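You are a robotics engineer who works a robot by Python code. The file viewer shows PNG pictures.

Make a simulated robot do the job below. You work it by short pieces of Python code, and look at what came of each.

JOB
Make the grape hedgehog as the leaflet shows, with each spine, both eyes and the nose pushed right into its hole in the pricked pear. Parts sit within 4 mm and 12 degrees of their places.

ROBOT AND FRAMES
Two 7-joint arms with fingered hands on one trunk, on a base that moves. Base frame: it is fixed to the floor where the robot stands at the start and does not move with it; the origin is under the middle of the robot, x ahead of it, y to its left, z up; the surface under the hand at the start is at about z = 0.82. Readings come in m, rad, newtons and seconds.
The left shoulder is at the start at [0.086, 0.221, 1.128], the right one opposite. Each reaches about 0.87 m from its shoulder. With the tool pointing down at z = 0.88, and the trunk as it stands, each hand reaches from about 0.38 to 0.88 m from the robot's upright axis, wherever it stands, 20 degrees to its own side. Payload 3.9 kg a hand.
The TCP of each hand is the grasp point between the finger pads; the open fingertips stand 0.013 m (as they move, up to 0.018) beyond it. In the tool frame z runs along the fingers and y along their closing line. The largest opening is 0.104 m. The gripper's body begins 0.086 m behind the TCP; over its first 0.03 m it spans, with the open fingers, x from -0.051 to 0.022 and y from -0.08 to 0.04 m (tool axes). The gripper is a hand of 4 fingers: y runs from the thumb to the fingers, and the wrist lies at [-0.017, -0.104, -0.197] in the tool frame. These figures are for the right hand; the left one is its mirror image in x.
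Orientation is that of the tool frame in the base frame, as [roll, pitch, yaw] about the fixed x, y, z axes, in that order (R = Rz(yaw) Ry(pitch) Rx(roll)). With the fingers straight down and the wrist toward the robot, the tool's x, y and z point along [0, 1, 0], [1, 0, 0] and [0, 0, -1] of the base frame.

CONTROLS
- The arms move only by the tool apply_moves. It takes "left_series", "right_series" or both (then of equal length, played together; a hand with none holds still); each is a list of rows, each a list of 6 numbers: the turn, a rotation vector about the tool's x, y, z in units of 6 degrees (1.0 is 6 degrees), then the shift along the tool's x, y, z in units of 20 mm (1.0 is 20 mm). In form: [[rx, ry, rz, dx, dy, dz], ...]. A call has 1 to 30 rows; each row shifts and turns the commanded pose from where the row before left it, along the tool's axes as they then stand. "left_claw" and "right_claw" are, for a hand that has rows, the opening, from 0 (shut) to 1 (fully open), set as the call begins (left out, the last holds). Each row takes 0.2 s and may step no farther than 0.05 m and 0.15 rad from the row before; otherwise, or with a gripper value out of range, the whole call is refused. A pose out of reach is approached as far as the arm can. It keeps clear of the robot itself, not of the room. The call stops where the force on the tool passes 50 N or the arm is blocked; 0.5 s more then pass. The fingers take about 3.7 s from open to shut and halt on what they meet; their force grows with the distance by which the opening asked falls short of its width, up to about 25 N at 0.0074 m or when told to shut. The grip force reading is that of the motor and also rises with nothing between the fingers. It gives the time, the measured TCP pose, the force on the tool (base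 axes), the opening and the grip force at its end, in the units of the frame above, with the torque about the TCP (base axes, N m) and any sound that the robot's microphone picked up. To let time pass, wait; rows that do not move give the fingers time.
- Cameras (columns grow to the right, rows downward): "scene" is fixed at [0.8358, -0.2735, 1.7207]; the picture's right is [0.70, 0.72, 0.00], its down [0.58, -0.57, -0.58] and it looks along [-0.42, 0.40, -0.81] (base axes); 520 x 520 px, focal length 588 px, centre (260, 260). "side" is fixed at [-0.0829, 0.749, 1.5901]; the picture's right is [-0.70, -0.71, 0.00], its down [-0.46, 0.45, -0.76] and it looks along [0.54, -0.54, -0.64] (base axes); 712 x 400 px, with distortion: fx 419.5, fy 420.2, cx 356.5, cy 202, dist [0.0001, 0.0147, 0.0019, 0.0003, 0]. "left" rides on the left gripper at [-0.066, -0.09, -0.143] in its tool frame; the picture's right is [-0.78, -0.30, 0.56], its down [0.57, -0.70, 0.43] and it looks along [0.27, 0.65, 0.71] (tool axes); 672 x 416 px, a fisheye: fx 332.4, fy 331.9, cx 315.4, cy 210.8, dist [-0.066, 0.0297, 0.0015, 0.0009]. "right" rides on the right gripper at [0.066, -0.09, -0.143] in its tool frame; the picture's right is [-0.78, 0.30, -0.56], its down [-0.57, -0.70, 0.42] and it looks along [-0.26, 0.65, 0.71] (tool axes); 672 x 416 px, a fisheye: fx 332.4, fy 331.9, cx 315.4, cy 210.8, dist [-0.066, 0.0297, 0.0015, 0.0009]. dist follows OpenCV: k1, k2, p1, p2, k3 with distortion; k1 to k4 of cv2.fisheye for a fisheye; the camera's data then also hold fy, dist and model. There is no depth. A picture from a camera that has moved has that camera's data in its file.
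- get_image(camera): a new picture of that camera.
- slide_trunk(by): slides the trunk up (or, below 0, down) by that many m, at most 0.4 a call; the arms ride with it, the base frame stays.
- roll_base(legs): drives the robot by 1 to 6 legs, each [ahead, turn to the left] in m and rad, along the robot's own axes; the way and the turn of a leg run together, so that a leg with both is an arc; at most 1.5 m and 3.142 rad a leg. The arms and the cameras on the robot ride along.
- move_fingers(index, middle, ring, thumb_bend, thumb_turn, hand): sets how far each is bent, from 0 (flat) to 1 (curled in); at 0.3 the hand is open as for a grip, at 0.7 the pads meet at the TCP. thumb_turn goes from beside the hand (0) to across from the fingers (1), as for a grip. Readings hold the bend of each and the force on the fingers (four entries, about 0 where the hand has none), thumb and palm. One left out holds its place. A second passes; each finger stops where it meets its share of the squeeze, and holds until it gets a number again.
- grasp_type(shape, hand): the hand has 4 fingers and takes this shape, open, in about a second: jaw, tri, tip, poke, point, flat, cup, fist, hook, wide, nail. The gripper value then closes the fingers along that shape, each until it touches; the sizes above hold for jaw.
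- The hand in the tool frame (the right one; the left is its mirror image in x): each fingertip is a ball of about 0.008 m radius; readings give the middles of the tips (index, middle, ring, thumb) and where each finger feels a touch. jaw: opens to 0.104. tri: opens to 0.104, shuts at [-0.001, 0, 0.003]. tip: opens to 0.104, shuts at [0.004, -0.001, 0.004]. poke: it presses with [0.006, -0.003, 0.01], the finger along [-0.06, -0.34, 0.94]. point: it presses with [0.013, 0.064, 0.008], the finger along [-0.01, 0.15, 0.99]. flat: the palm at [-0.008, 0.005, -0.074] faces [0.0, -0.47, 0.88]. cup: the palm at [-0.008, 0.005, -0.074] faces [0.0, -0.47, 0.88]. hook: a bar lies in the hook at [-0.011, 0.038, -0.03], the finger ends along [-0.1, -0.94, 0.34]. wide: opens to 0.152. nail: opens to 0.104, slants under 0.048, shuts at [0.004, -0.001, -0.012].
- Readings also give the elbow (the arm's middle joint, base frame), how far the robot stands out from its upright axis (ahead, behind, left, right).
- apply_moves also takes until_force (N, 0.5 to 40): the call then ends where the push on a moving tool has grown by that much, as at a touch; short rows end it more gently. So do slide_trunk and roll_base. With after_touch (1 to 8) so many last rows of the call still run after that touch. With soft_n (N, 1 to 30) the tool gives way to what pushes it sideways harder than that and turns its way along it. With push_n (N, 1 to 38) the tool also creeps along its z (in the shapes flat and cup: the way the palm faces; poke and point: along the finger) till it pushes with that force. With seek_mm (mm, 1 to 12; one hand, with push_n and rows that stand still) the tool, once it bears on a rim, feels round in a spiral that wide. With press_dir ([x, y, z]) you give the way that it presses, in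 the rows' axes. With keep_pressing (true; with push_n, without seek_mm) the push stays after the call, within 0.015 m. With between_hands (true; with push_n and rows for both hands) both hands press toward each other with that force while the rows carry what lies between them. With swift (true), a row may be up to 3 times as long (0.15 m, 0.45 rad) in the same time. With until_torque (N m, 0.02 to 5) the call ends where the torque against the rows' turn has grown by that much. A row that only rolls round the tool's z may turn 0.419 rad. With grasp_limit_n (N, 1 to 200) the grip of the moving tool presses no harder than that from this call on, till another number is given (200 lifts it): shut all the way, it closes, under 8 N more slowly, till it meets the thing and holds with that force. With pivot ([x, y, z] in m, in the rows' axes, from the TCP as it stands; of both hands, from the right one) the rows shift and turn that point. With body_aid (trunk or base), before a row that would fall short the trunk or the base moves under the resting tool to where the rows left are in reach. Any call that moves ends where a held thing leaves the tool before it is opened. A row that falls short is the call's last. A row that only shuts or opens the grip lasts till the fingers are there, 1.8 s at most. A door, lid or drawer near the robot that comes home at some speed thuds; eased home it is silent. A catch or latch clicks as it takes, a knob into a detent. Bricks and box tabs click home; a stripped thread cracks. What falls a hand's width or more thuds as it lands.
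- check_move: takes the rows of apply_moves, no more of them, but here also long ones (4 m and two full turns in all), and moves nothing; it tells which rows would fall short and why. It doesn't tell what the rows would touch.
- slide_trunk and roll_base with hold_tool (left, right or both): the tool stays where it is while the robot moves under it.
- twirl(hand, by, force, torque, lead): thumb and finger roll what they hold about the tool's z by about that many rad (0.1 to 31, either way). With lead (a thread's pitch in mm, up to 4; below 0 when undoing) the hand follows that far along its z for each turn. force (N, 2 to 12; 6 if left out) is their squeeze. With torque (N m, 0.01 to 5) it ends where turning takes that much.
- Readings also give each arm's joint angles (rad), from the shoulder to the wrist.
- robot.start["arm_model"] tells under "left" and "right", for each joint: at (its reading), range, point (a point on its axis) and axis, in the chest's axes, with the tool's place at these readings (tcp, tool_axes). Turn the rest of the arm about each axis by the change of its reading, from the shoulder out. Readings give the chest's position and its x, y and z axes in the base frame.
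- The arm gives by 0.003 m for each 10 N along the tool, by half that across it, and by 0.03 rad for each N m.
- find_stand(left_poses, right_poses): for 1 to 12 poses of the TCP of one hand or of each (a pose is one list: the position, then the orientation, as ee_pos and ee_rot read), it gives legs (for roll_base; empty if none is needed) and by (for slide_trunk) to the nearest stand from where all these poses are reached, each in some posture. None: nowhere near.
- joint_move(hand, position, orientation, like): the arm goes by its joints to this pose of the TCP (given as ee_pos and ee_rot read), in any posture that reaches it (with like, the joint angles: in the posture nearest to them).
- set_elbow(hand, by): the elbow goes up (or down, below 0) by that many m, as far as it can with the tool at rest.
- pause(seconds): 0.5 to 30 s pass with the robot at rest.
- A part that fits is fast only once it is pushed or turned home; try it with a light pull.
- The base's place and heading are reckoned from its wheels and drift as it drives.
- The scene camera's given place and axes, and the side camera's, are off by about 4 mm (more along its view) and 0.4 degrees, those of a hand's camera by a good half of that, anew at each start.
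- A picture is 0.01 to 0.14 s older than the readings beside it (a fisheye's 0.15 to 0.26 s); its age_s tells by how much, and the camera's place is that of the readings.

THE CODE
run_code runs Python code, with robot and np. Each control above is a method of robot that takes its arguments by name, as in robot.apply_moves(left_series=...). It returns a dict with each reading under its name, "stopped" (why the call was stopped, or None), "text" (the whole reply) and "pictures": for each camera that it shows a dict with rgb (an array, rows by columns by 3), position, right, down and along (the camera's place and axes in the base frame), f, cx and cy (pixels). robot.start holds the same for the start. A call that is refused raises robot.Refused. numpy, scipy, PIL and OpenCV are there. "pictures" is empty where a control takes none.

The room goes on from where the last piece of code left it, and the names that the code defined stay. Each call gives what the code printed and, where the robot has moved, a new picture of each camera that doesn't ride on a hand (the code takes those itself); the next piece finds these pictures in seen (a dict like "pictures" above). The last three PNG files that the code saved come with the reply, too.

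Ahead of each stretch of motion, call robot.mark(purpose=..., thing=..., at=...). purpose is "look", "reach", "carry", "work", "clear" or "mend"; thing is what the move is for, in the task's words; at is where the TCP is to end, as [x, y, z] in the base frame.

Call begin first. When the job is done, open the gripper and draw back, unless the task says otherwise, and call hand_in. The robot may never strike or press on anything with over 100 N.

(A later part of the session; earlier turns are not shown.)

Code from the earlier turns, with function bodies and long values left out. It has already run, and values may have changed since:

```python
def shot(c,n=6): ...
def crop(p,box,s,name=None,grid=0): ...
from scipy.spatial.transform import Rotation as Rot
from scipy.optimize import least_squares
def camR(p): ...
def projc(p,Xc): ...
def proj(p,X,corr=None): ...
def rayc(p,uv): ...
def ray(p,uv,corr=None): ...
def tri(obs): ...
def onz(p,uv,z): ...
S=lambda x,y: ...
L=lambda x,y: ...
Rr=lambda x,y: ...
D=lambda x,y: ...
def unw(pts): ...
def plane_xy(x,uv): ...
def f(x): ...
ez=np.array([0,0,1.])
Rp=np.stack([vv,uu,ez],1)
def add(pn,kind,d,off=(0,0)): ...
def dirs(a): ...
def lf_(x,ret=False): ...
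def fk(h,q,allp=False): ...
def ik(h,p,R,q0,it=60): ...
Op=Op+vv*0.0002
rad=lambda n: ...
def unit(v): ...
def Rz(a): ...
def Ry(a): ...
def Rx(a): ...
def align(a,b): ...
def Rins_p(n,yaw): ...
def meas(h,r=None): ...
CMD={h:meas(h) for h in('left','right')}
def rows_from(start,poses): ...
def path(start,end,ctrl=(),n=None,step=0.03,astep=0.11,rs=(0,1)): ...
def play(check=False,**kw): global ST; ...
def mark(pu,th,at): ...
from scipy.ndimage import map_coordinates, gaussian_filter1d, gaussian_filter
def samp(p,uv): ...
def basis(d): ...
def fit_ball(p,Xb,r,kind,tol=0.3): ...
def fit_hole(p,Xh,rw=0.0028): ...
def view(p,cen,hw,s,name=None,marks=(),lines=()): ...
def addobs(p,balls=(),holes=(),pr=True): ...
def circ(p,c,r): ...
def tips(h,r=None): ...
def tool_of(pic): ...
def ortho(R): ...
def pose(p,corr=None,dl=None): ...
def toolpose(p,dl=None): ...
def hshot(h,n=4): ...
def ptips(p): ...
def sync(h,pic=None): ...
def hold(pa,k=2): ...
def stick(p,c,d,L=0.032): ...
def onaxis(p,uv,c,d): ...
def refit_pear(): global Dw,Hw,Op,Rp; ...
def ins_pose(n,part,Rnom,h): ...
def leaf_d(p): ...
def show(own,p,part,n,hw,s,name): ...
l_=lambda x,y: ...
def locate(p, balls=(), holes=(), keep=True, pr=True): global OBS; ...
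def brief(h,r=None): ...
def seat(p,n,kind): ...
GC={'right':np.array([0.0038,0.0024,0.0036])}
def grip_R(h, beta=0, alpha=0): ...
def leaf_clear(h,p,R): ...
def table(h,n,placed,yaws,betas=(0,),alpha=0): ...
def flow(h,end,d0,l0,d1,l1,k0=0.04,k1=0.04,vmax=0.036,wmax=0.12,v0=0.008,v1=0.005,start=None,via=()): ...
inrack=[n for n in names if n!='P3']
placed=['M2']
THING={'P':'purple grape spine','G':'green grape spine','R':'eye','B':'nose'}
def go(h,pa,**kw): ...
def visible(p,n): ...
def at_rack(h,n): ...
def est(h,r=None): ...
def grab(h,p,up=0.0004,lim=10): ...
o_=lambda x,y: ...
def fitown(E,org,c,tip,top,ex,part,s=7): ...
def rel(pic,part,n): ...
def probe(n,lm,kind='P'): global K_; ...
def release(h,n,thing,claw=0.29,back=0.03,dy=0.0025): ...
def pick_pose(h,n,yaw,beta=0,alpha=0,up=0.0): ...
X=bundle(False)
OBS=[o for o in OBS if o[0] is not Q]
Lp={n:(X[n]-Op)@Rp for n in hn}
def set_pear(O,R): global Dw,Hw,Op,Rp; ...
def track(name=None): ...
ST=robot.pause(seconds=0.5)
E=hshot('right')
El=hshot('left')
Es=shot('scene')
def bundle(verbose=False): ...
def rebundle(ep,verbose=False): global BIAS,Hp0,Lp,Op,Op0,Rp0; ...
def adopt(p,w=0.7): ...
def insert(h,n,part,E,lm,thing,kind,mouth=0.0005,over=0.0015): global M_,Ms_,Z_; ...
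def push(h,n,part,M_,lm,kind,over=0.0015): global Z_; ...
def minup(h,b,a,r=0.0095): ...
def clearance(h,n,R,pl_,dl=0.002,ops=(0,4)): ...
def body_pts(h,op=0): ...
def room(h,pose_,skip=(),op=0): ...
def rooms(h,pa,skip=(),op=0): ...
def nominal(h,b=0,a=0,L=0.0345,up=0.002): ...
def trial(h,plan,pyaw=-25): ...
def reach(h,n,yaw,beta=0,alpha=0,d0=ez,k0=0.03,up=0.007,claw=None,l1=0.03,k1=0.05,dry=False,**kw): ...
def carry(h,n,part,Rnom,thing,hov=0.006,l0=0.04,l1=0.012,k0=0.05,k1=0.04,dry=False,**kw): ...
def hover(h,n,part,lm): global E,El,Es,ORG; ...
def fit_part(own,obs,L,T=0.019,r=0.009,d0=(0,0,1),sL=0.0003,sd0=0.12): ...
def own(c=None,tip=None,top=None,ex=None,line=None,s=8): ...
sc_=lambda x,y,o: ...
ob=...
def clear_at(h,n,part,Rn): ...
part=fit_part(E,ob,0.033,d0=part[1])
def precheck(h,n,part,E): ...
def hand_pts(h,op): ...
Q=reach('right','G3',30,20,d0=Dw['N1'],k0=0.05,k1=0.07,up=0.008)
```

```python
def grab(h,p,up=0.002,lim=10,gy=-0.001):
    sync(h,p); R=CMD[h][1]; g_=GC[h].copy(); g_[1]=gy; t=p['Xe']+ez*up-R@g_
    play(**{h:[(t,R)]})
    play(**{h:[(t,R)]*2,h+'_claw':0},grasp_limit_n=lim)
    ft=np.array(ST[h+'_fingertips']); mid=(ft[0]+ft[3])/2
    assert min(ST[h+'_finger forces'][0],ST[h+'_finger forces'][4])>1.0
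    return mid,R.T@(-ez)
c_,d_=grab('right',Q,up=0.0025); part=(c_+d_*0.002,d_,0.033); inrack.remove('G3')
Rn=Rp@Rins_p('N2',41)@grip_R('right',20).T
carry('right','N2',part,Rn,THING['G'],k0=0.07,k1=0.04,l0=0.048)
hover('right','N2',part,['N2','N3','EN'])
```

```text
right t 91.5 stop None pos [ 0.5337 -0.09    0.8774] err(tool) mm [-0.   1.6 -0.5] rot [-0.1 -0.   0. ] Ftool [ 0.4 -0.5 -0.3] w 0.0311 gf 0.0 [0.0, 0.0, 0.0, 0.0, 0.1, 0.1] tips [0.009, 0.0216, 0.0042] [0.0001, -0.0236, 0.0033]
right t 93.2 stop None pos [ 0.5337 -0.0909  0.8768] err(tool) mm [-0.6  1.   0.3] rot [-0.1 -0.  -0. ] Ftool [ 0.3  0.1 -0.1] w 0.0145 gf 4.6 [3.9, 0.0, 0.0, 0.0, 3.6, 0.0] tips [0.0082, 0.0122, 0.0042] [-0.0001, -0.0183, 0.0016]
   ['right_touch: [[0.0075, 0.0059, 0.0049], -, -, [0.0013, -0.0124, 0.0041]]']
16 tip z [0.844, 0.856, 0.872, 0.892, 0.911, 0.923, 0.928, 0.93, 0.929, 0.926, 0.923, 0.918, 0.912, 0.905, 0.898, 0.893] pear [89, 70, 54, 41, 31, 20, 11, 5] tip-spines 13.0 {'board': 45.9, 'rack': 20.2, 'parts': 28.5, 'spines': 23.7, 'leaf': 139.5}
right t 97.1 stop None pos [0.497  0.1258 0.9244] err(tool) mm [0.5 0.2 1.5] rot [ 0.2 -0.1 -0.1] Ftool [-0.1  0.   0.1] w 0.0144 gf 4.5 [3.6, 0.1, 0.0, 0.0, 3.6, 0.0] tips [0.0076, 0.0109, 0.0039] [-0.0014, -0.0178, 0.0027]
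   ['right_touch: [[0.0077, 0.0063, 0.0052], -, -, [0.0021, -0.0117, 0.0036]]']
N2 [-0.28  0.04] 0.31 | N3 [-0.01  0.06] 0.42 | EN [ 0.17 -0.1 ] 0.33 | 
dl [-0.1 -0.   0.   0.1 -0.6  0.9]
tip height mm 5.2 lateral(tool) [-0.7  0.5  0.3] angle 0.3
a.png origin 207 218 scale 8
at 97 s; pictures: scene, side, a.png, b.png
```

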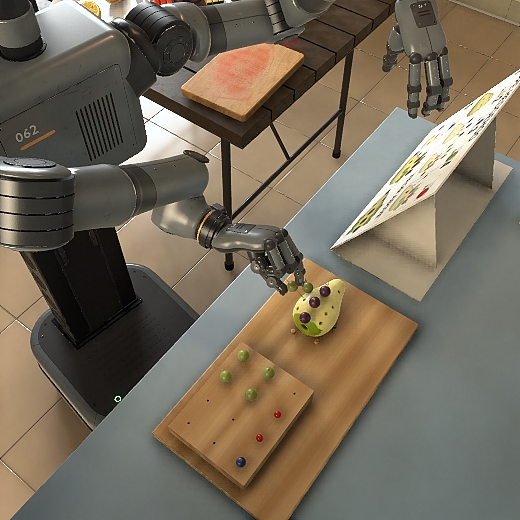

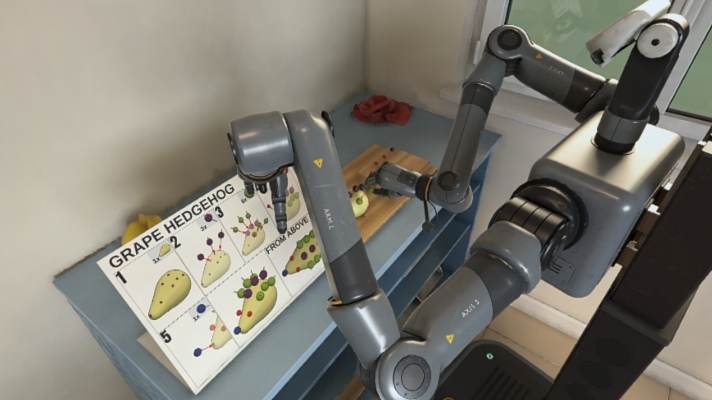

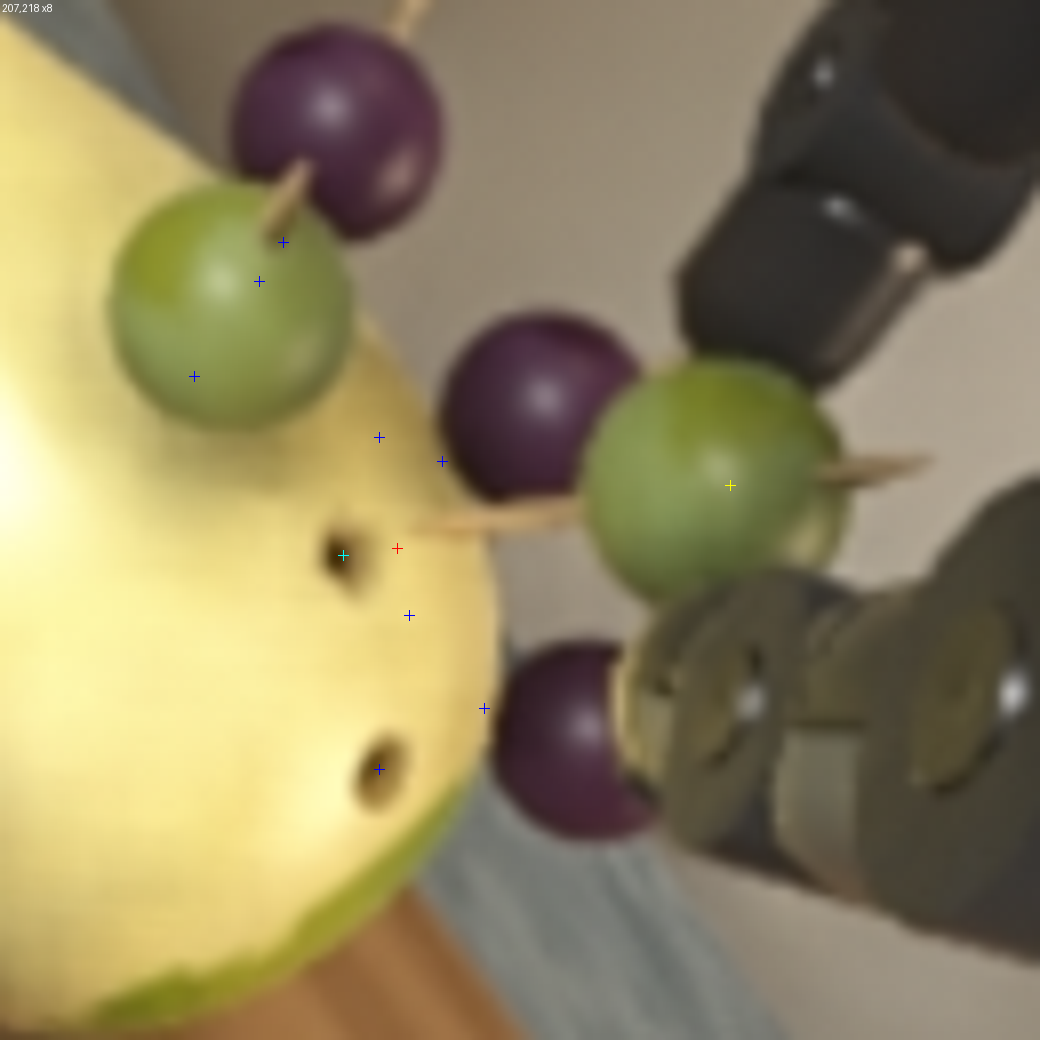

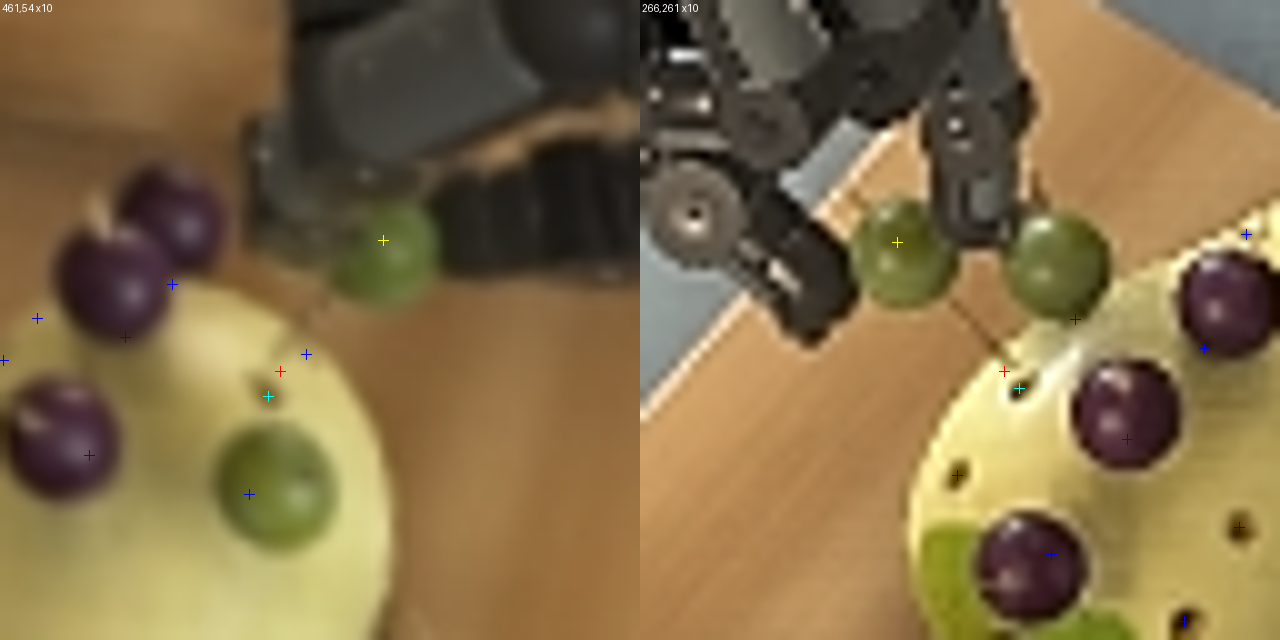

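```python
o2=[266,261]
ob=own((717,492),(405,531),(940,460),(822,476))+[(Es,'c',sc_(904,254,o2),.3),(Es,'line',sc_(1005,354,o2),.3),(Es,'line',sc_(850,196,o2),.5)]
part=fit_part(E,ob,0.033,d0=part[1]); rel(E,part,'N2')
def yaws(h,n,part):
    print({y:round(clear_at(h,n,part,Rot.from_rotvec(Dw[n]*np.radians(y)).as_matrix()@toolpose(E)[1]),1).item() for y in(-10,-5,0,5,10)})
yaws('right','N2',part); precheck('right','N2',part,E)
for m,k in(('M1','P'),('N1','G')): seat(E,m,k)
show(E,E,part,'N2',45,10,'a.png'); show(E,Es,part,'N2',25,16,'b.png')
```

```text
c [ 4.6 -3.1  6.5] mid [ 3.1 -3.4  3.3] d [ 0.325 -0.017  0.946] L 32.9 tip [15.3 -3.7 37.7] res [ 0.6 -0.1 -0.6 -0.3 -0.3  0.4 -0.6  0.6 -0.2 -0.9  1.1 -0.2  0.8  0.2  1.6  1.5  0.2 -0.6 -0.2]
tip height mm 3.8 lateral(tool) [-1.3  3.1  0.7] angle 3.9
{-10: -0.8, -5: 0.8, 0: 2.6, 5: 2.3, 10: 1.1}
every row is in reach
right M1 centre above hole mm 10.7 off axis 0.9 r 8.5 q 0.6
right N1 centre above hole mm 10.7 off axis 0.2 r 8.8 q 0.69
a.png origin 226 237 scale 10
b.png origin 274 268 scale 16
at 97 s; pictures: scene, side, a.png, b.png
```

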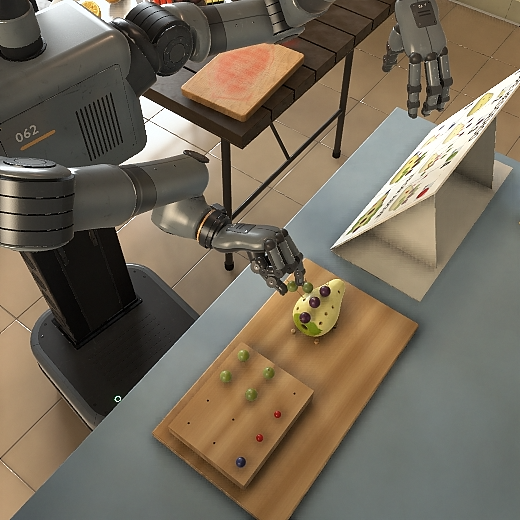

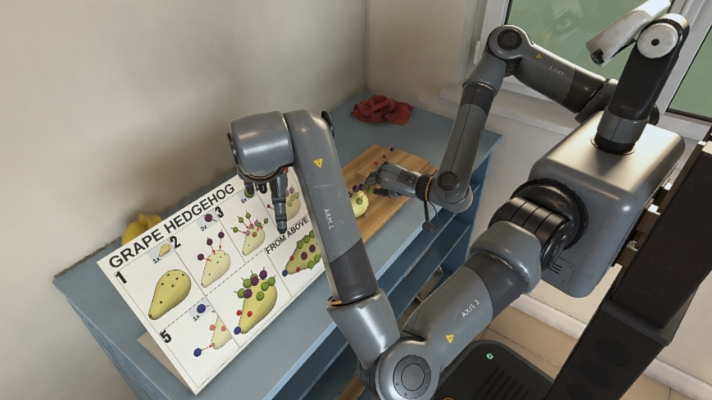

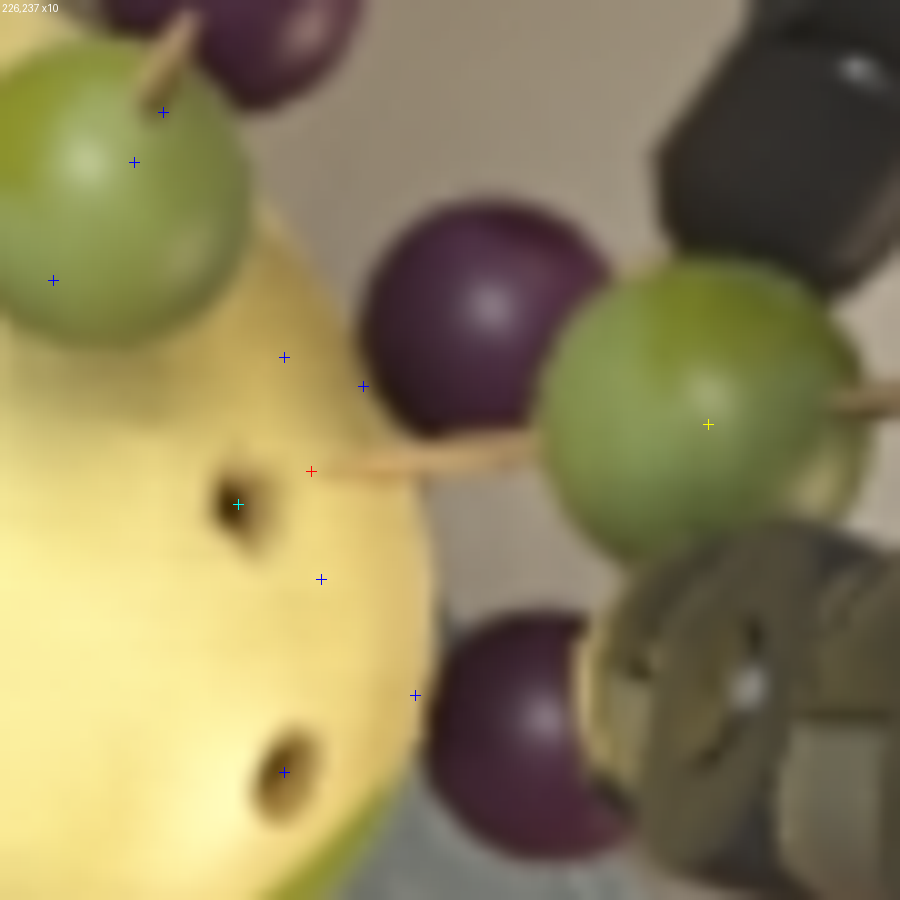

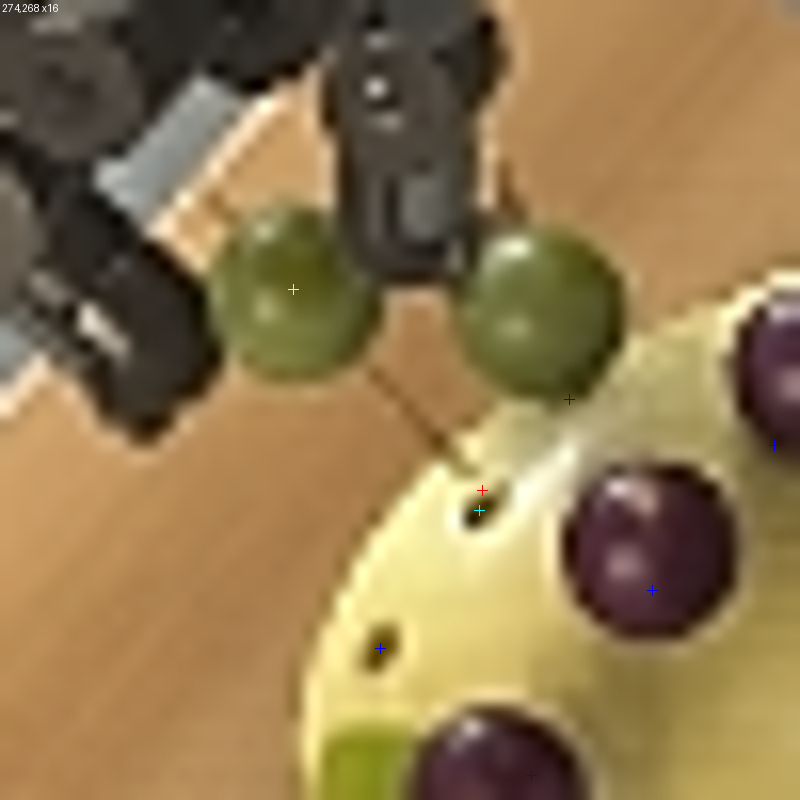

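```python
insert('right','N2',part,E,['N3','EN'],THING['G'],'G',mouth=0.001,over=0.001)
show(M_,Ms_,part,'N2',30,12,'c.png')
```

```text
tip height mm 3.8 lateral(tool) [-1.3  3.1  0.7] angle 3.9
right t 98.0 stop None pos [0.4991 0.1262 0.9231] err(tool) mm [-1.1  0.8  0.6] rot [-0.1  0.1  0.3] Ftool [ 0.1 -0.3 -0. ] w 0.0144 gf 3.7 [3.6, 0.1, 0.0, 0.0, 3.7, 0.0] tips [0.0076, 0.0109, 0.0039] [-0.0014, -0.0178, 0.0027]
   ['right_touch: [[0.0071, 0.0062, 0.005], -, -, [0.0019, -0.0121, 0.0039]]']
N3 [-0.06 -0.01] 0.39 | EN [0.13 0.04] 0.23 | 
dl [-0.   0.   0.  -0.3  0.3 -0.3]
tip height mm 0.7 lateral(tool) [-0.6  0.7  0.2] angle 0.2
a.png origin 211 222 scale 7
right t 100.4 stop None pos [0.5119 0.1322 0.9036] err(tool) mm [-0.1 -0.2 -0.7] rot [-0.2  0.1 -0.1] Ftool [-0.4  0.8 -1.4] w 0.0129 gf 5.1 [5.0, 0.1, 0.0, 0.0, 3.9, 0.0] tips [0.0077, 0.0115, 0.0051] [-0.0008, -0.0164, 0.0018]
   ['right_touch: [[0.0064, 0.0063, 0.005], -, -, [0.0024, -0.0109, 0.0046]]']
N3 [7.47 1.72] 0.69 | EN [-0.96 -0.11] 0.26 | 
dl [-0.   0.   0.  -0.2  0.5 -0.2]
tip height mm -23.4 lateral(tool) [ 0.7 -0.1 -0.2] angle 0.2
right N2 centre above hole mm 8.8 off axis 1.8 r 8.2 q 0.44
b.png origin 196 207 scale 7
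c.png origin 269 264 scale 12
at 100 s; pictures: scene, side, a.png, b.png, c.png
```

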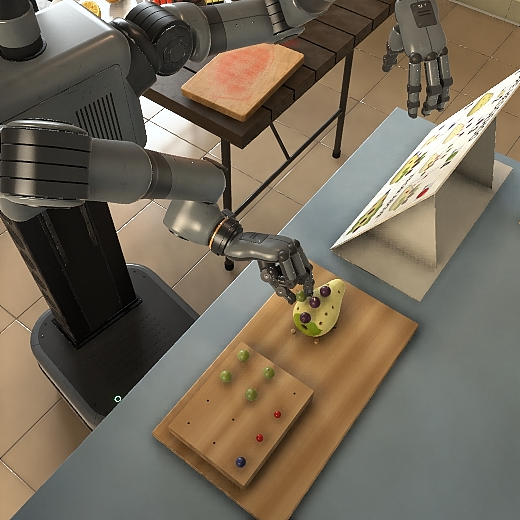

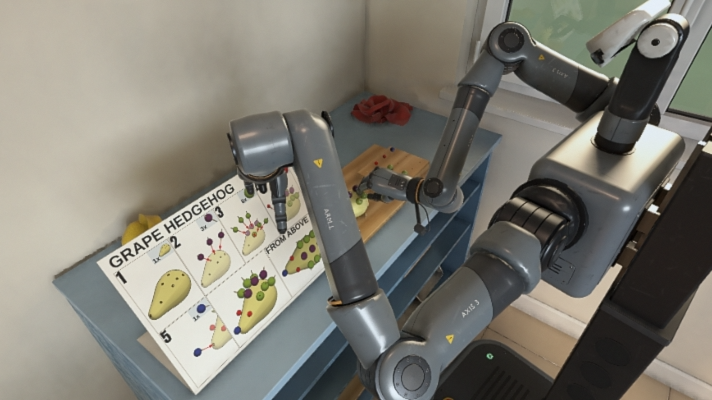

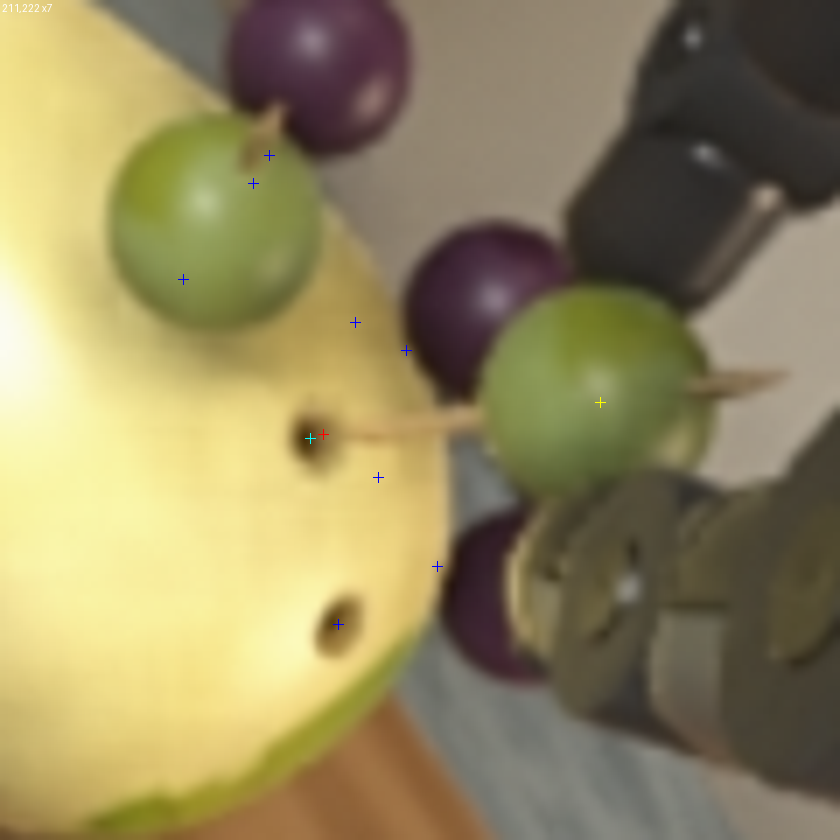

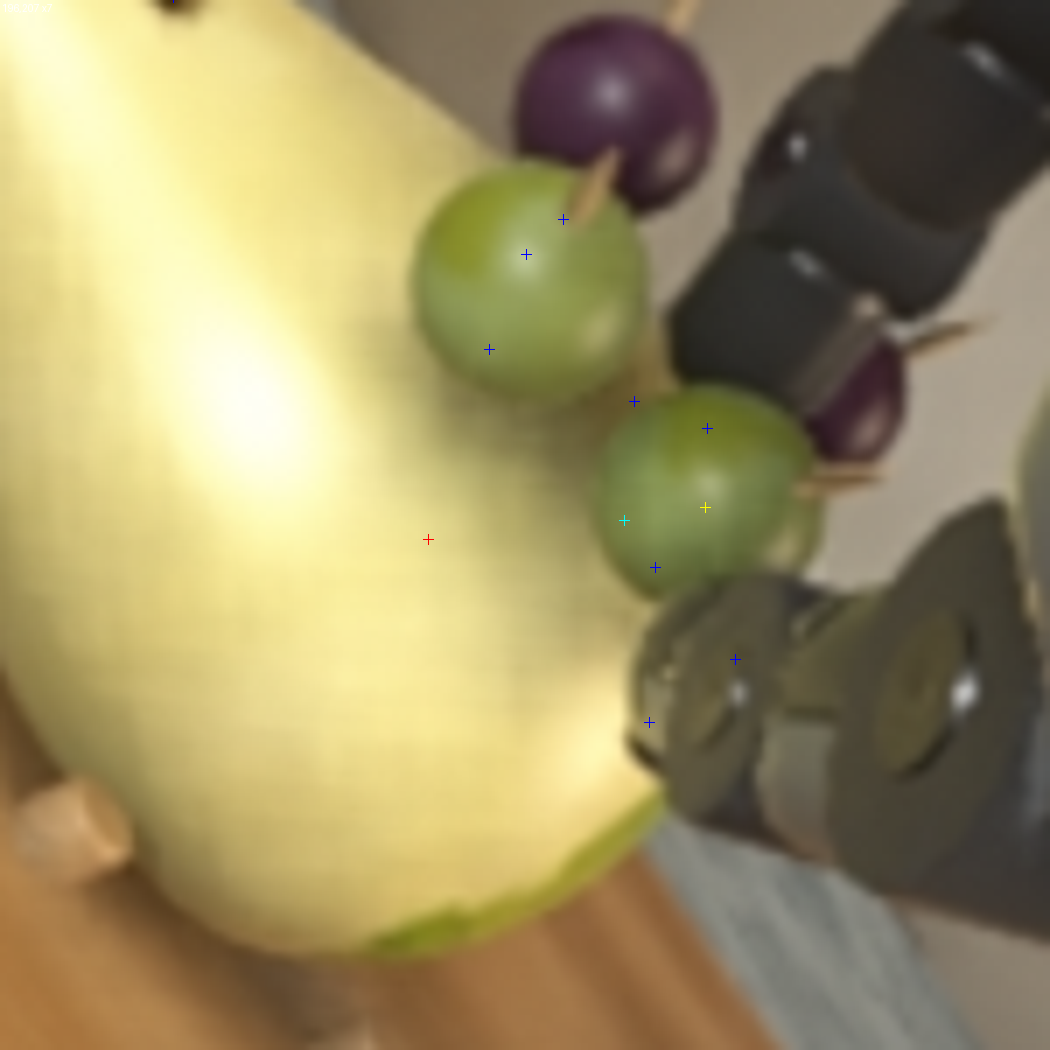

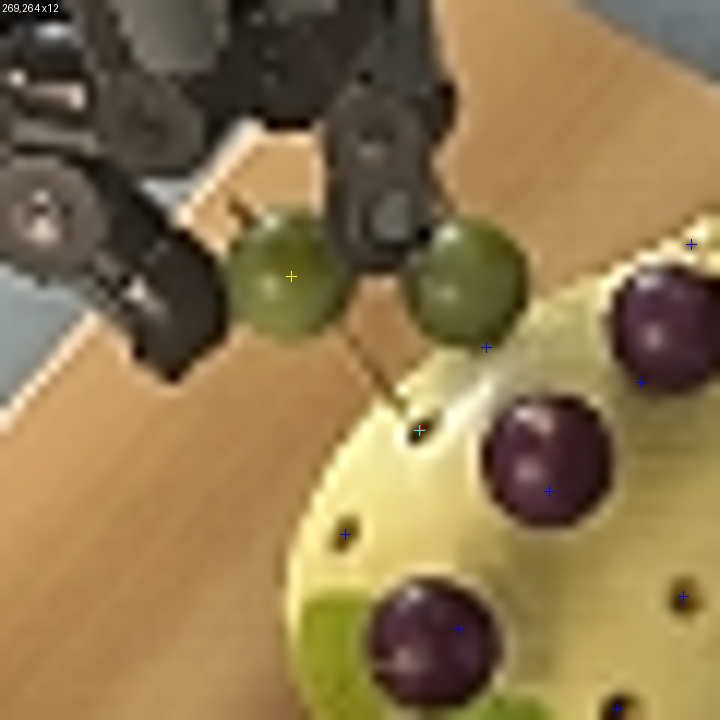

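```python
release('right','N2',THING['G'],claw=0.25,dy=-0.002)
trial('right',[('G2','N3',25,22)],30)
Q=reach('right','G2',25,22,d0=Dw['N2'],k0=0.04,k1=0.06,up=0.008,claw=0.29)
S_=track('b.png')
_fb=fit_ball
def fit_ball(p,Xb,r,kind):
    if kind!='*': return _fb(p,Xb,r,kind)
    o=pose(p)[1]; D=np.linalg.norm(Xb-o); c=Xb.copy()
    for it,wd in enumerate((0.3,0.2,0.15)):
        d=unit(c-o); a,b=basis(d); th=np.linspace(0,2*np.pi,90,endpoint=False); rr=np.linspace(0.5,1.5,101)*r
        dirs_=np.cos(th)[:,None]*a+np.sin(th)[:,None]*b
        col=np.sqrt(samp(p,proj(p,(c+dirs_[:,None,:]*rr[None,:,None]).reshape(-1,3)).reshape(90,101,2))+100)
        gr=np.linalg.norm(gaussian_filter1d(col,2.5,axis=1,order=1),axis=2); m=np.abs(rr/r-1)<=wd; gr[:,~m]=0; j=gr.argmax(1); w=gr.max(1)
        ok=(np.abs(rr[j]/r-1)<wd-0.015)&(w>0.25*np.percentile(w,70))
        if ok.sum()<20: return None
        pts=(rr[j][:,None]*np.stack([np.cos(th),np.sin(th)],1))[ok]
        s=least_squares(lambda x:np.linalg.norm(pts-x[:2],axis=1)-x[2],[0,0,r],loss='cauchy',f_scale=2e-4,x_scale=1e-3)
        c=o+unit(c+a*s.x[0]+b*s.x[1]-o)*D
    return proj(p,c)[0],s.x[2],np.mean(np.abs(s.fun)<0.0004)*ok.mean()
for m in placed: seat(S_,m,'*')
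for m in ('M1','M2','M3','N1'): seat(E,m,'*')
```

```text
right t 102.8 stop None pos [0.4922 0.1238 0.9256] err(tool) mm [-0.4 -1.1 -1.3] rot [-0.2  0.2 -0.1] Ftool [ 0.4 -0.4 -0.5] w 0.0265 gf 0.1 [0.0, 0.0, 0.0, 0.0, 0.1, 0.1] tips [0.0087, 0.0198, 0.0036] [-0.0005, -0.0218, 0.0037]
[('G2', 'N3', 25, 22)] every row is in reach
12 [0.932, 0.94, 0.946, 0.949, 0.949, 0.945, 0.937, 0.924, 0.908, 0.894, 0.884, 0.878] {'board': 32.4, 'rack': 6.6, 'parts': 13.4, 'spines': 24.4, 'leaf': 149.9}
right t 105.8 stop None pos [ 0.5248 -0.0461  0.8828] err(tool) mm [ 0.1 -0.2 -0.6] rot [ 0.1 -0.4  0. ] Ftool [ 0.   0.4 -0. ] w 0.0299 gf 0.0 [0.0, 0.0, 0.0, 0.1, 0.0, 0.0] tips [0.0089, 0.022, 0.0042] [-0.0001, -0.0245, 0.0037]
G1 [0.01 0.07] 9.45 0.94 | G2 [0.17 0.06] 9.34 0.96 | G5 [-0.18 -0.07] 9.26 0.93 | 
dl [ 0.2 -0.1 -0.2  0.7  0.8 -0. ]
part in tool - GC (mm) [ 2.2 -3.5  8. ]
a.png origin 213 182 scale 5
pear moved [ 0.3  3.8 -0.2] ['N3', 'F1', 'F2', 'F3', 'EF'] 0.17
b.png origin 272 245 scale 9
scene M2 centre above hole mm 10.3 off axis 0.1 r 9.0 q 0.77
scene M3 centre above hole mm 10.9 off axis 0.8 r 8.9 q 0.71
scene M1 centre above hole mm 10.2 off axis 1.3 r 8.9 q 0.68
scene N1 centre above hole mm 9.6 off axis 0.3 r 8.9 q 0.57
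scene N2 centre above hole mm 10.2 off axis 0.4 r 9.2 q 0.57
right M1 centre above hole mm 10.3 off axis 1.0 r 9.1 q 0.82
right M2 centre above hole mm 9.7 off axis 0.1 r 9.1 q 0.61
right M3 centre above hole mm 9.8 off axis 0.9 r 9.1 q 0.67
right N1 centre above hole mm 9.4 off axis 0.3 r 9.3 q 0.84
at 106 s; pictures: scene, side, a.png, b.png
```

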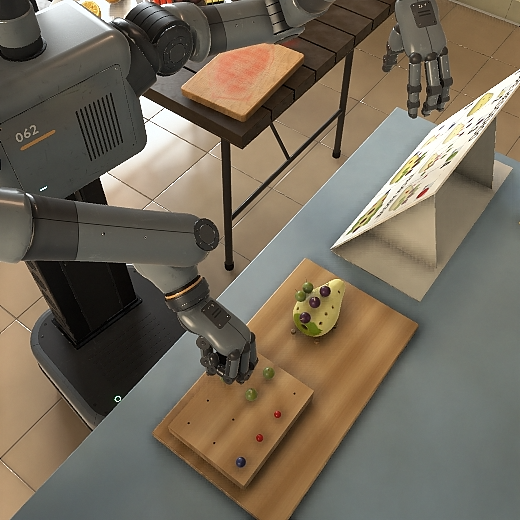

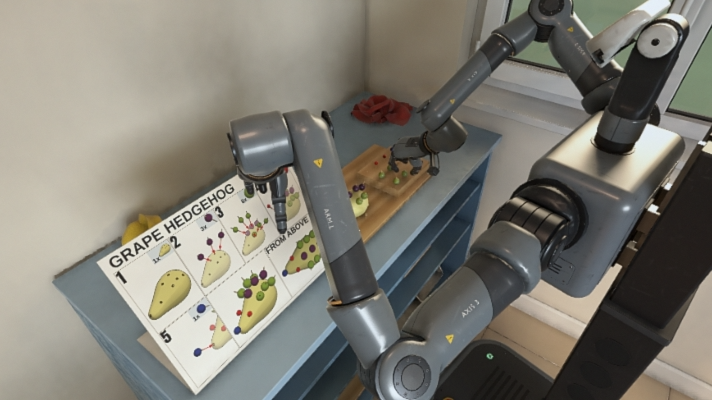

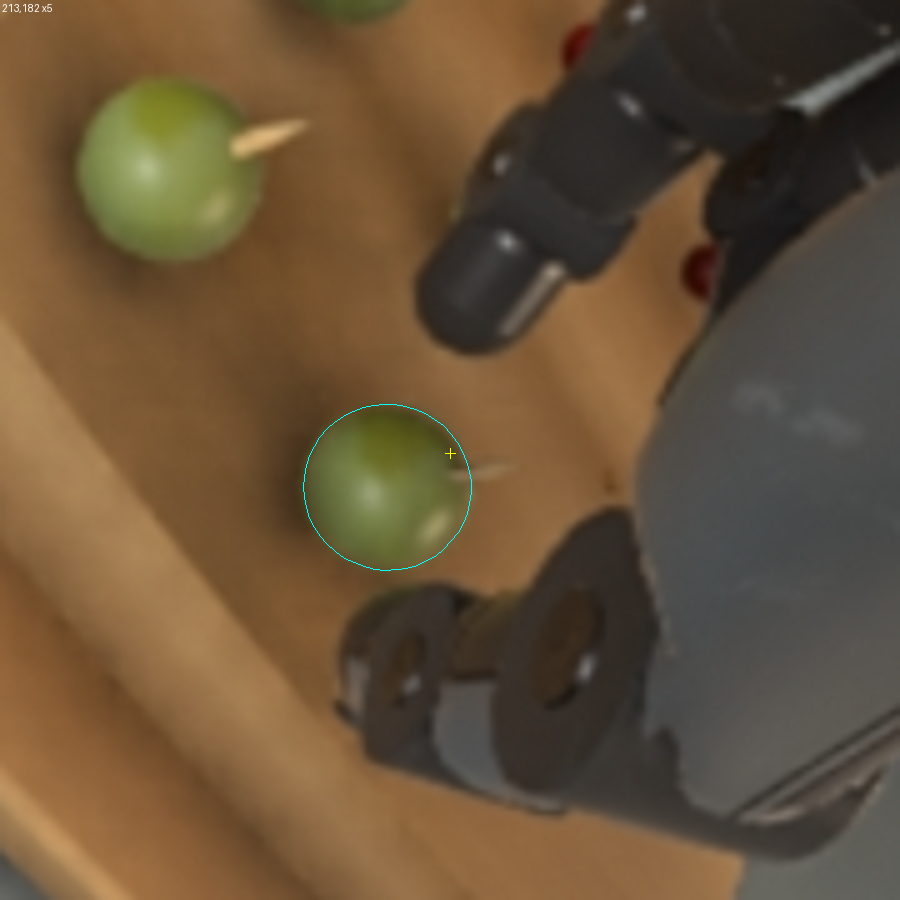

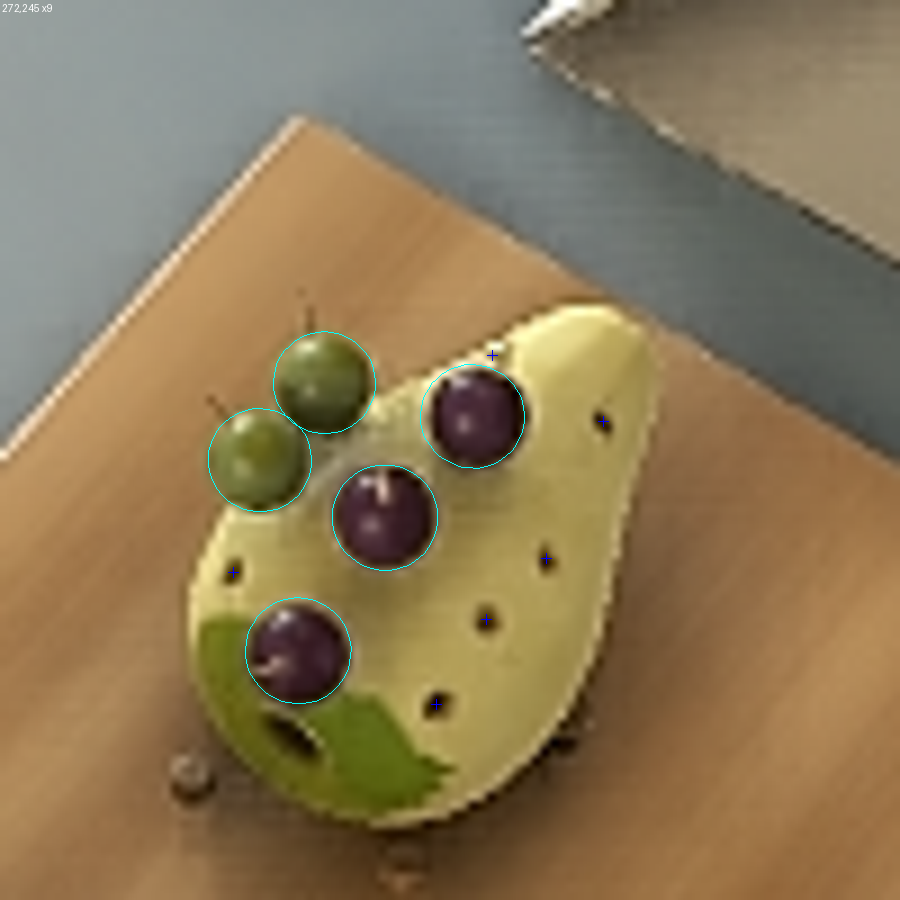

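```python
def learn(m,pics):
    c0=Hw[m]+Dw[m]*(rad(m)+.0005); ob=[(p,fit_ball(p,c0,rad(m),'*')) for p in pics]; ob=[(p,o[0]) for p,o in ob if o is not None and o[2]>0.5]
    s=least_squares(lambda c:np.r_[np.concatenate([(proj(p,c)[0]-uv)/0.3 for p,uv in ob]+[np.zeros(0)]),(c-c0)/0.0008],c0,x_scale=1e-3)
    X['c'+m]=s.x; Lp['c'+m]=(s.x-Op)@Rp; print(m,len(ob),((s.x-c0)*1000).round(1),end=' ')
for m in ('M1','M2','M3','N1'): learn(m,[S_,E])
learn('N2',[S_]); print()
_ao=addobs
def addobs(p,balls=(),holes=(),pr=True):
    for n in holes:
        if n[0]=='c':
            o=fit_ball(p,X[n],rad(n[1:]),'*')
            if o is None: continue
            if pr: print(n,(o[0]-proj(p,X[n])[0]).round(2),round(o[1]*1000,2),round(o[2],2),end=' | ')
            if o[2]>0.5: OBS.append((p,n,o[0],0.6))
    _ao(p,balls,[n for n in holes if n[0]!='c'],pr)
c_,d_=grab('right',Q,up=0.0022,gy=-0.0015); part=(c_+d_*0.002,d_,0.033); inrack.remove('G2')
Rn=Rp@Rins_p('N3',26)@grip_R('right',22).T
carry('right','N3',part,Rn,THING['G'],k0=0.04,k1=0.025,l0=0.05)
hover('right','N3',part,['N3','cN2','cN1','cM2'])
```

```text
M1 2 [ 0.7  1.  -0.3] M2 2 [-0.2  0.2 -0.2] M3 2 [ 0.2 -0.5 -0.8] N1 2 [ 0.   0.1 -0.5] N2 1 [-0.1 -0.2 -0.1] 
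right t 106.4 stop None pos [ 0.5254 -0.0476  0.8761] err(tool) mm [-1.  -0.7  0.9] rot [ 0.1 -0.   0.1] Ftool [-0.8  0.3  0.1] w 0.0299 gf 0.0 [0.0, 0.1, 0.1, 0.0, 0.1, 0.0] tips [0.0089, 0.022, 0.0042] [-0.0001, -0.0245, 0.0037]
right t 108.1 stop None pos [ 0.5254 -0.0475  0.8763] err(tool) mm [-1.  -0.6  0.7] rot [ 0.1 -0.   0.1] Ftool [-0.1  0.5 -0. ] w 0.0154 gf 4.4 [4.2, 0.0, 0.0, 0.0, 3.6, 0.0] tips [0.0079, 0.0121, 0.0037] [0.0008, -0.0181, 0.0022]
   ['right_touch: [[0.0065, 0.0063, 0.0044], -, -, [0.0017, -0.0123, 0.0032]]']
15 tip z [0.844, 0.856, 0.872, 0.892, 0.904, 0.905, 0.905, 0.904, 0.903, 0.901, 0.899, 0.896, 0.892, 0.887, 0.884] pear [90, 76, 61, 47, 33, 21, 12, 5] tip-spines 12.4 {'board': 46.0, 'rack': 20.3, 'parts': 23.3, 'spines': 24.9, 'leaf': 202.6}
right t 111.6 stop None pos [0.5012 0.0868 0.9064] err(tool) mm [-1.3  1.1 -0.2] rot [ 0.1 -0.  -0. ] Ftool [0.3 0.  0.1] w 0.014 gf 4.9 [3.6, 0.1, 0.1, 0.0, 3.5, 0.1] tips [0.0079, 0.0121, 0.0037] [-0.0002, -0.0181, 0.0033]
   ['right_touch: [[0.0072, 0.0048, 0.0044], -, -, [0.0031, -0.0118, 0.0038]]']
cN2 [-0.19  0.43] 9.39 0.8 | cN1 [ 0.46 -0.39] 9.47 0.79 | cM2 [ 0.58 -0.12] 9.09 0.81 | N3 [-0.2   0.01] 0.27 | 
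dl [-0.1  0.   0.1 -0.2  0.3 -0.2]
tip height mm 6.5 lateral(tool) [-0.8  0.7  0.4] angle 0.1
a.png origin 205 217 scale 8
at 112 s; pictures: scene, side, a.png, b.png
```

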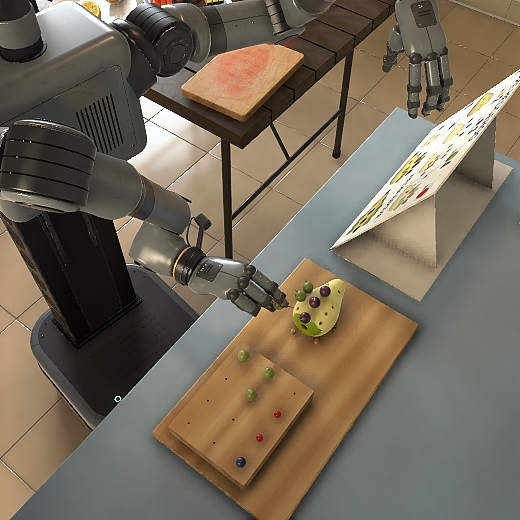

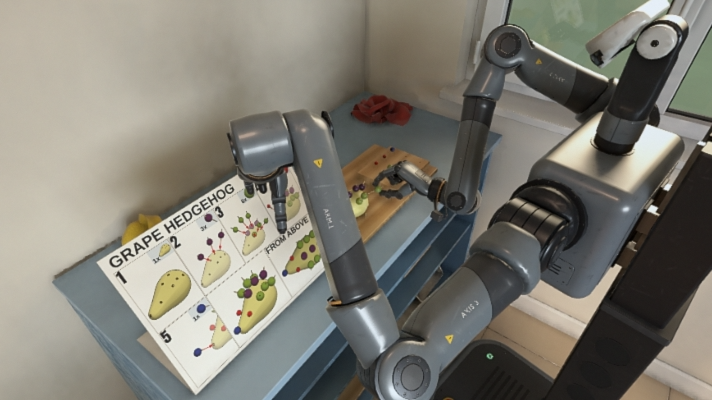

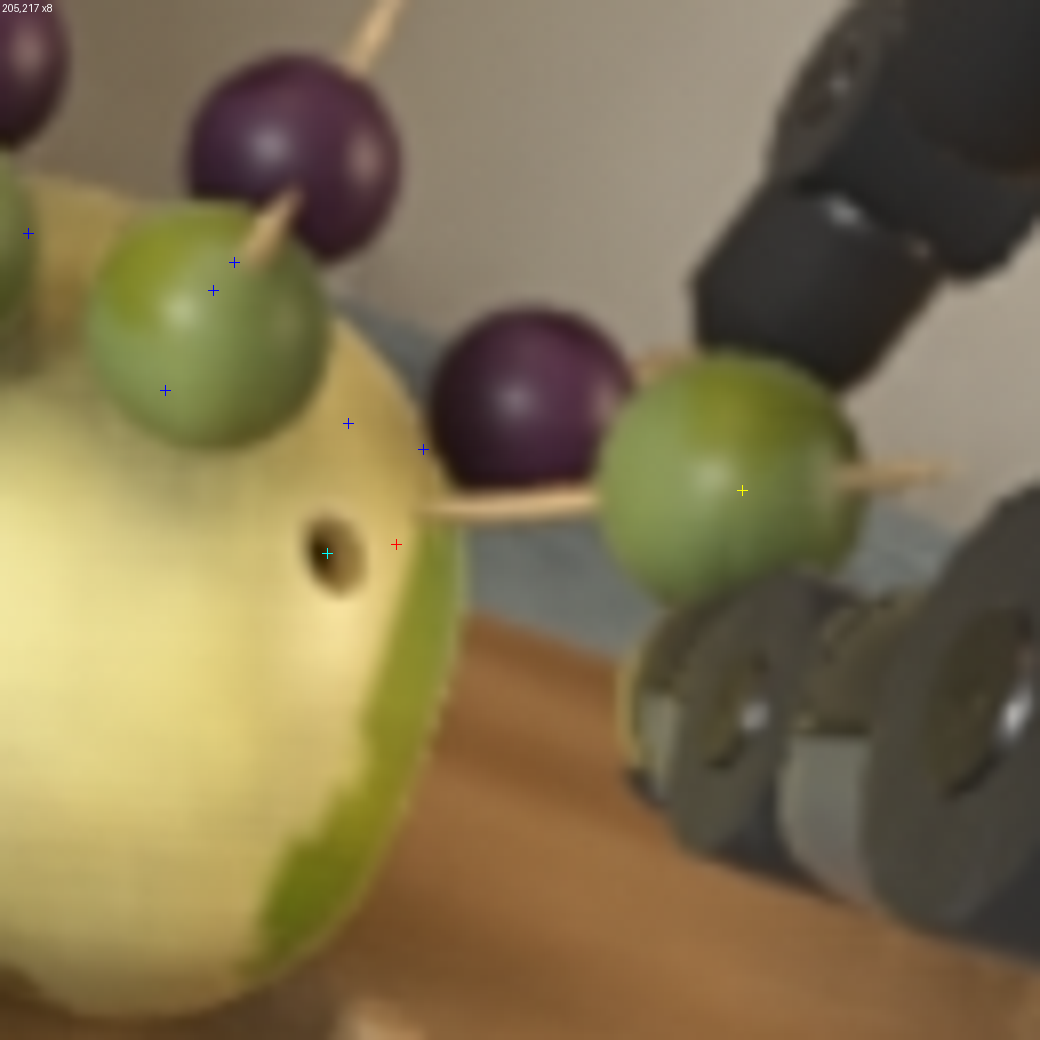

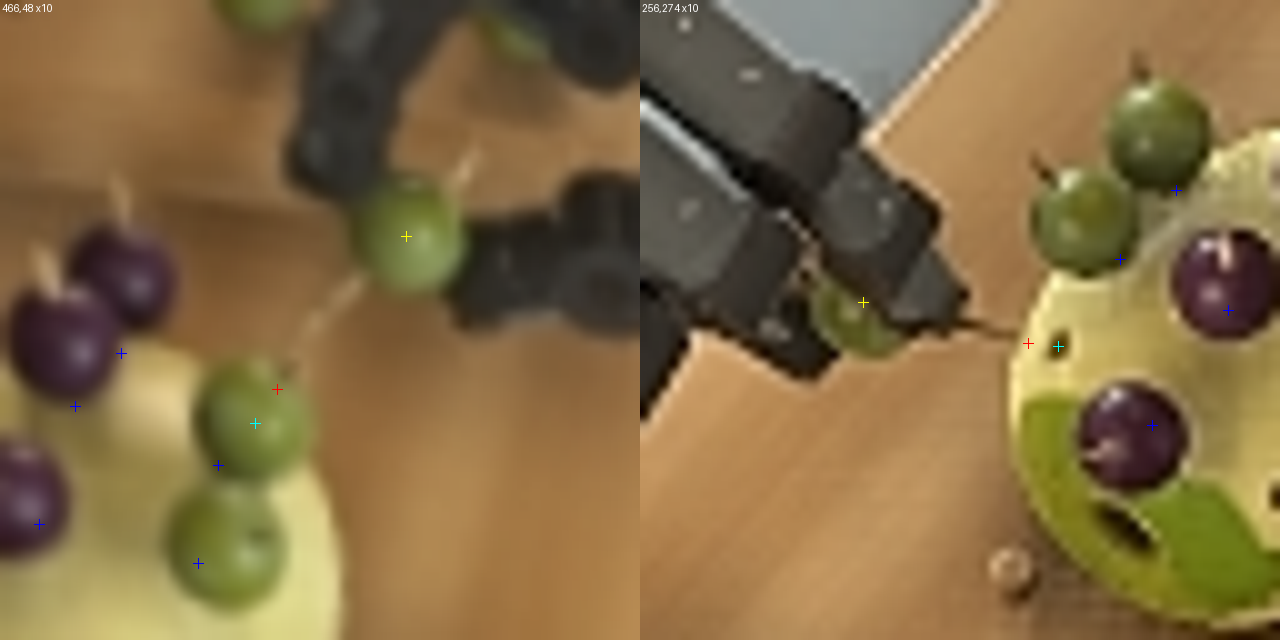

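```python
locate(El,[],['cN1','cN2','cM1','cM2','EN'],keep=False)
o2=[256,274]; l_=lambda x,y,o:np.array([x,y])/10+o; o1=[466,48]
ob=own((734,487),None,(955,470),(838,479),(440,510))+[(Es,'c',sc_(866,304,o2),.5),(Es,'line',sc_(1005,332,o2),.3),(El,'c',l_(409,233,o1),.4),(El,'line',l_(312,330,o1),.4),(El,'line',l_(475,155,o1),.5)]
part=fit_part(E,ob,0.033,d0=part[1]); rel(E,part,'N3'); yaws('right','N3',part); precheck('right','N3',part,E)
show(E,E,part,'N3',45,10,'a.png'); show(E,Es,part,'N3',25,16,'b.png'); show(E,El,part,'N3',25,16,'c.png')
```

```text
cN1 [ 0.35 -0.12] 9.13 0.72 | cN2 [0.36 0.3 ] 9.32 0.51 | cM1 [ 0.01 -0.25] 8.86 0.76 | cM2 [-0.15 -0.39] 8.89 0.61 | EN [-0.19 -0.15] 0.51 | 
dl [ 0.5  0.2  0.  -0.2  0.8 -0.8]
c [ 5.8 -3.4  4.9] mid [ 3.9 -3.   3.5] d [ 0.375 -0.017  0.927] L 33.0 tip [18.1 -4.  35.5] res [-0.6  0.5  1.4 -0.5  0.  -0.  -0.1 -0.1 -1.  -0.1 -0.8 -0.5  0.8 -0.9  1.  -0.2  0.7  0.2  0.1 -0.6  0. ]
tip height mm 6.3 lateral(tool) [0.  3.1 0.3] angle 4.4
{-10: -2.9, -5: -1.4, 0: 0.3, 5: 2.2, 10: 2.9}
every row is in reach
a.png origin 225 235 scale 10
b.png origin 263 281 scale 16
c.png origin 473 54 scale 16
at 112 s; pictures: scene, side, a.png, b.png, c.png
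```

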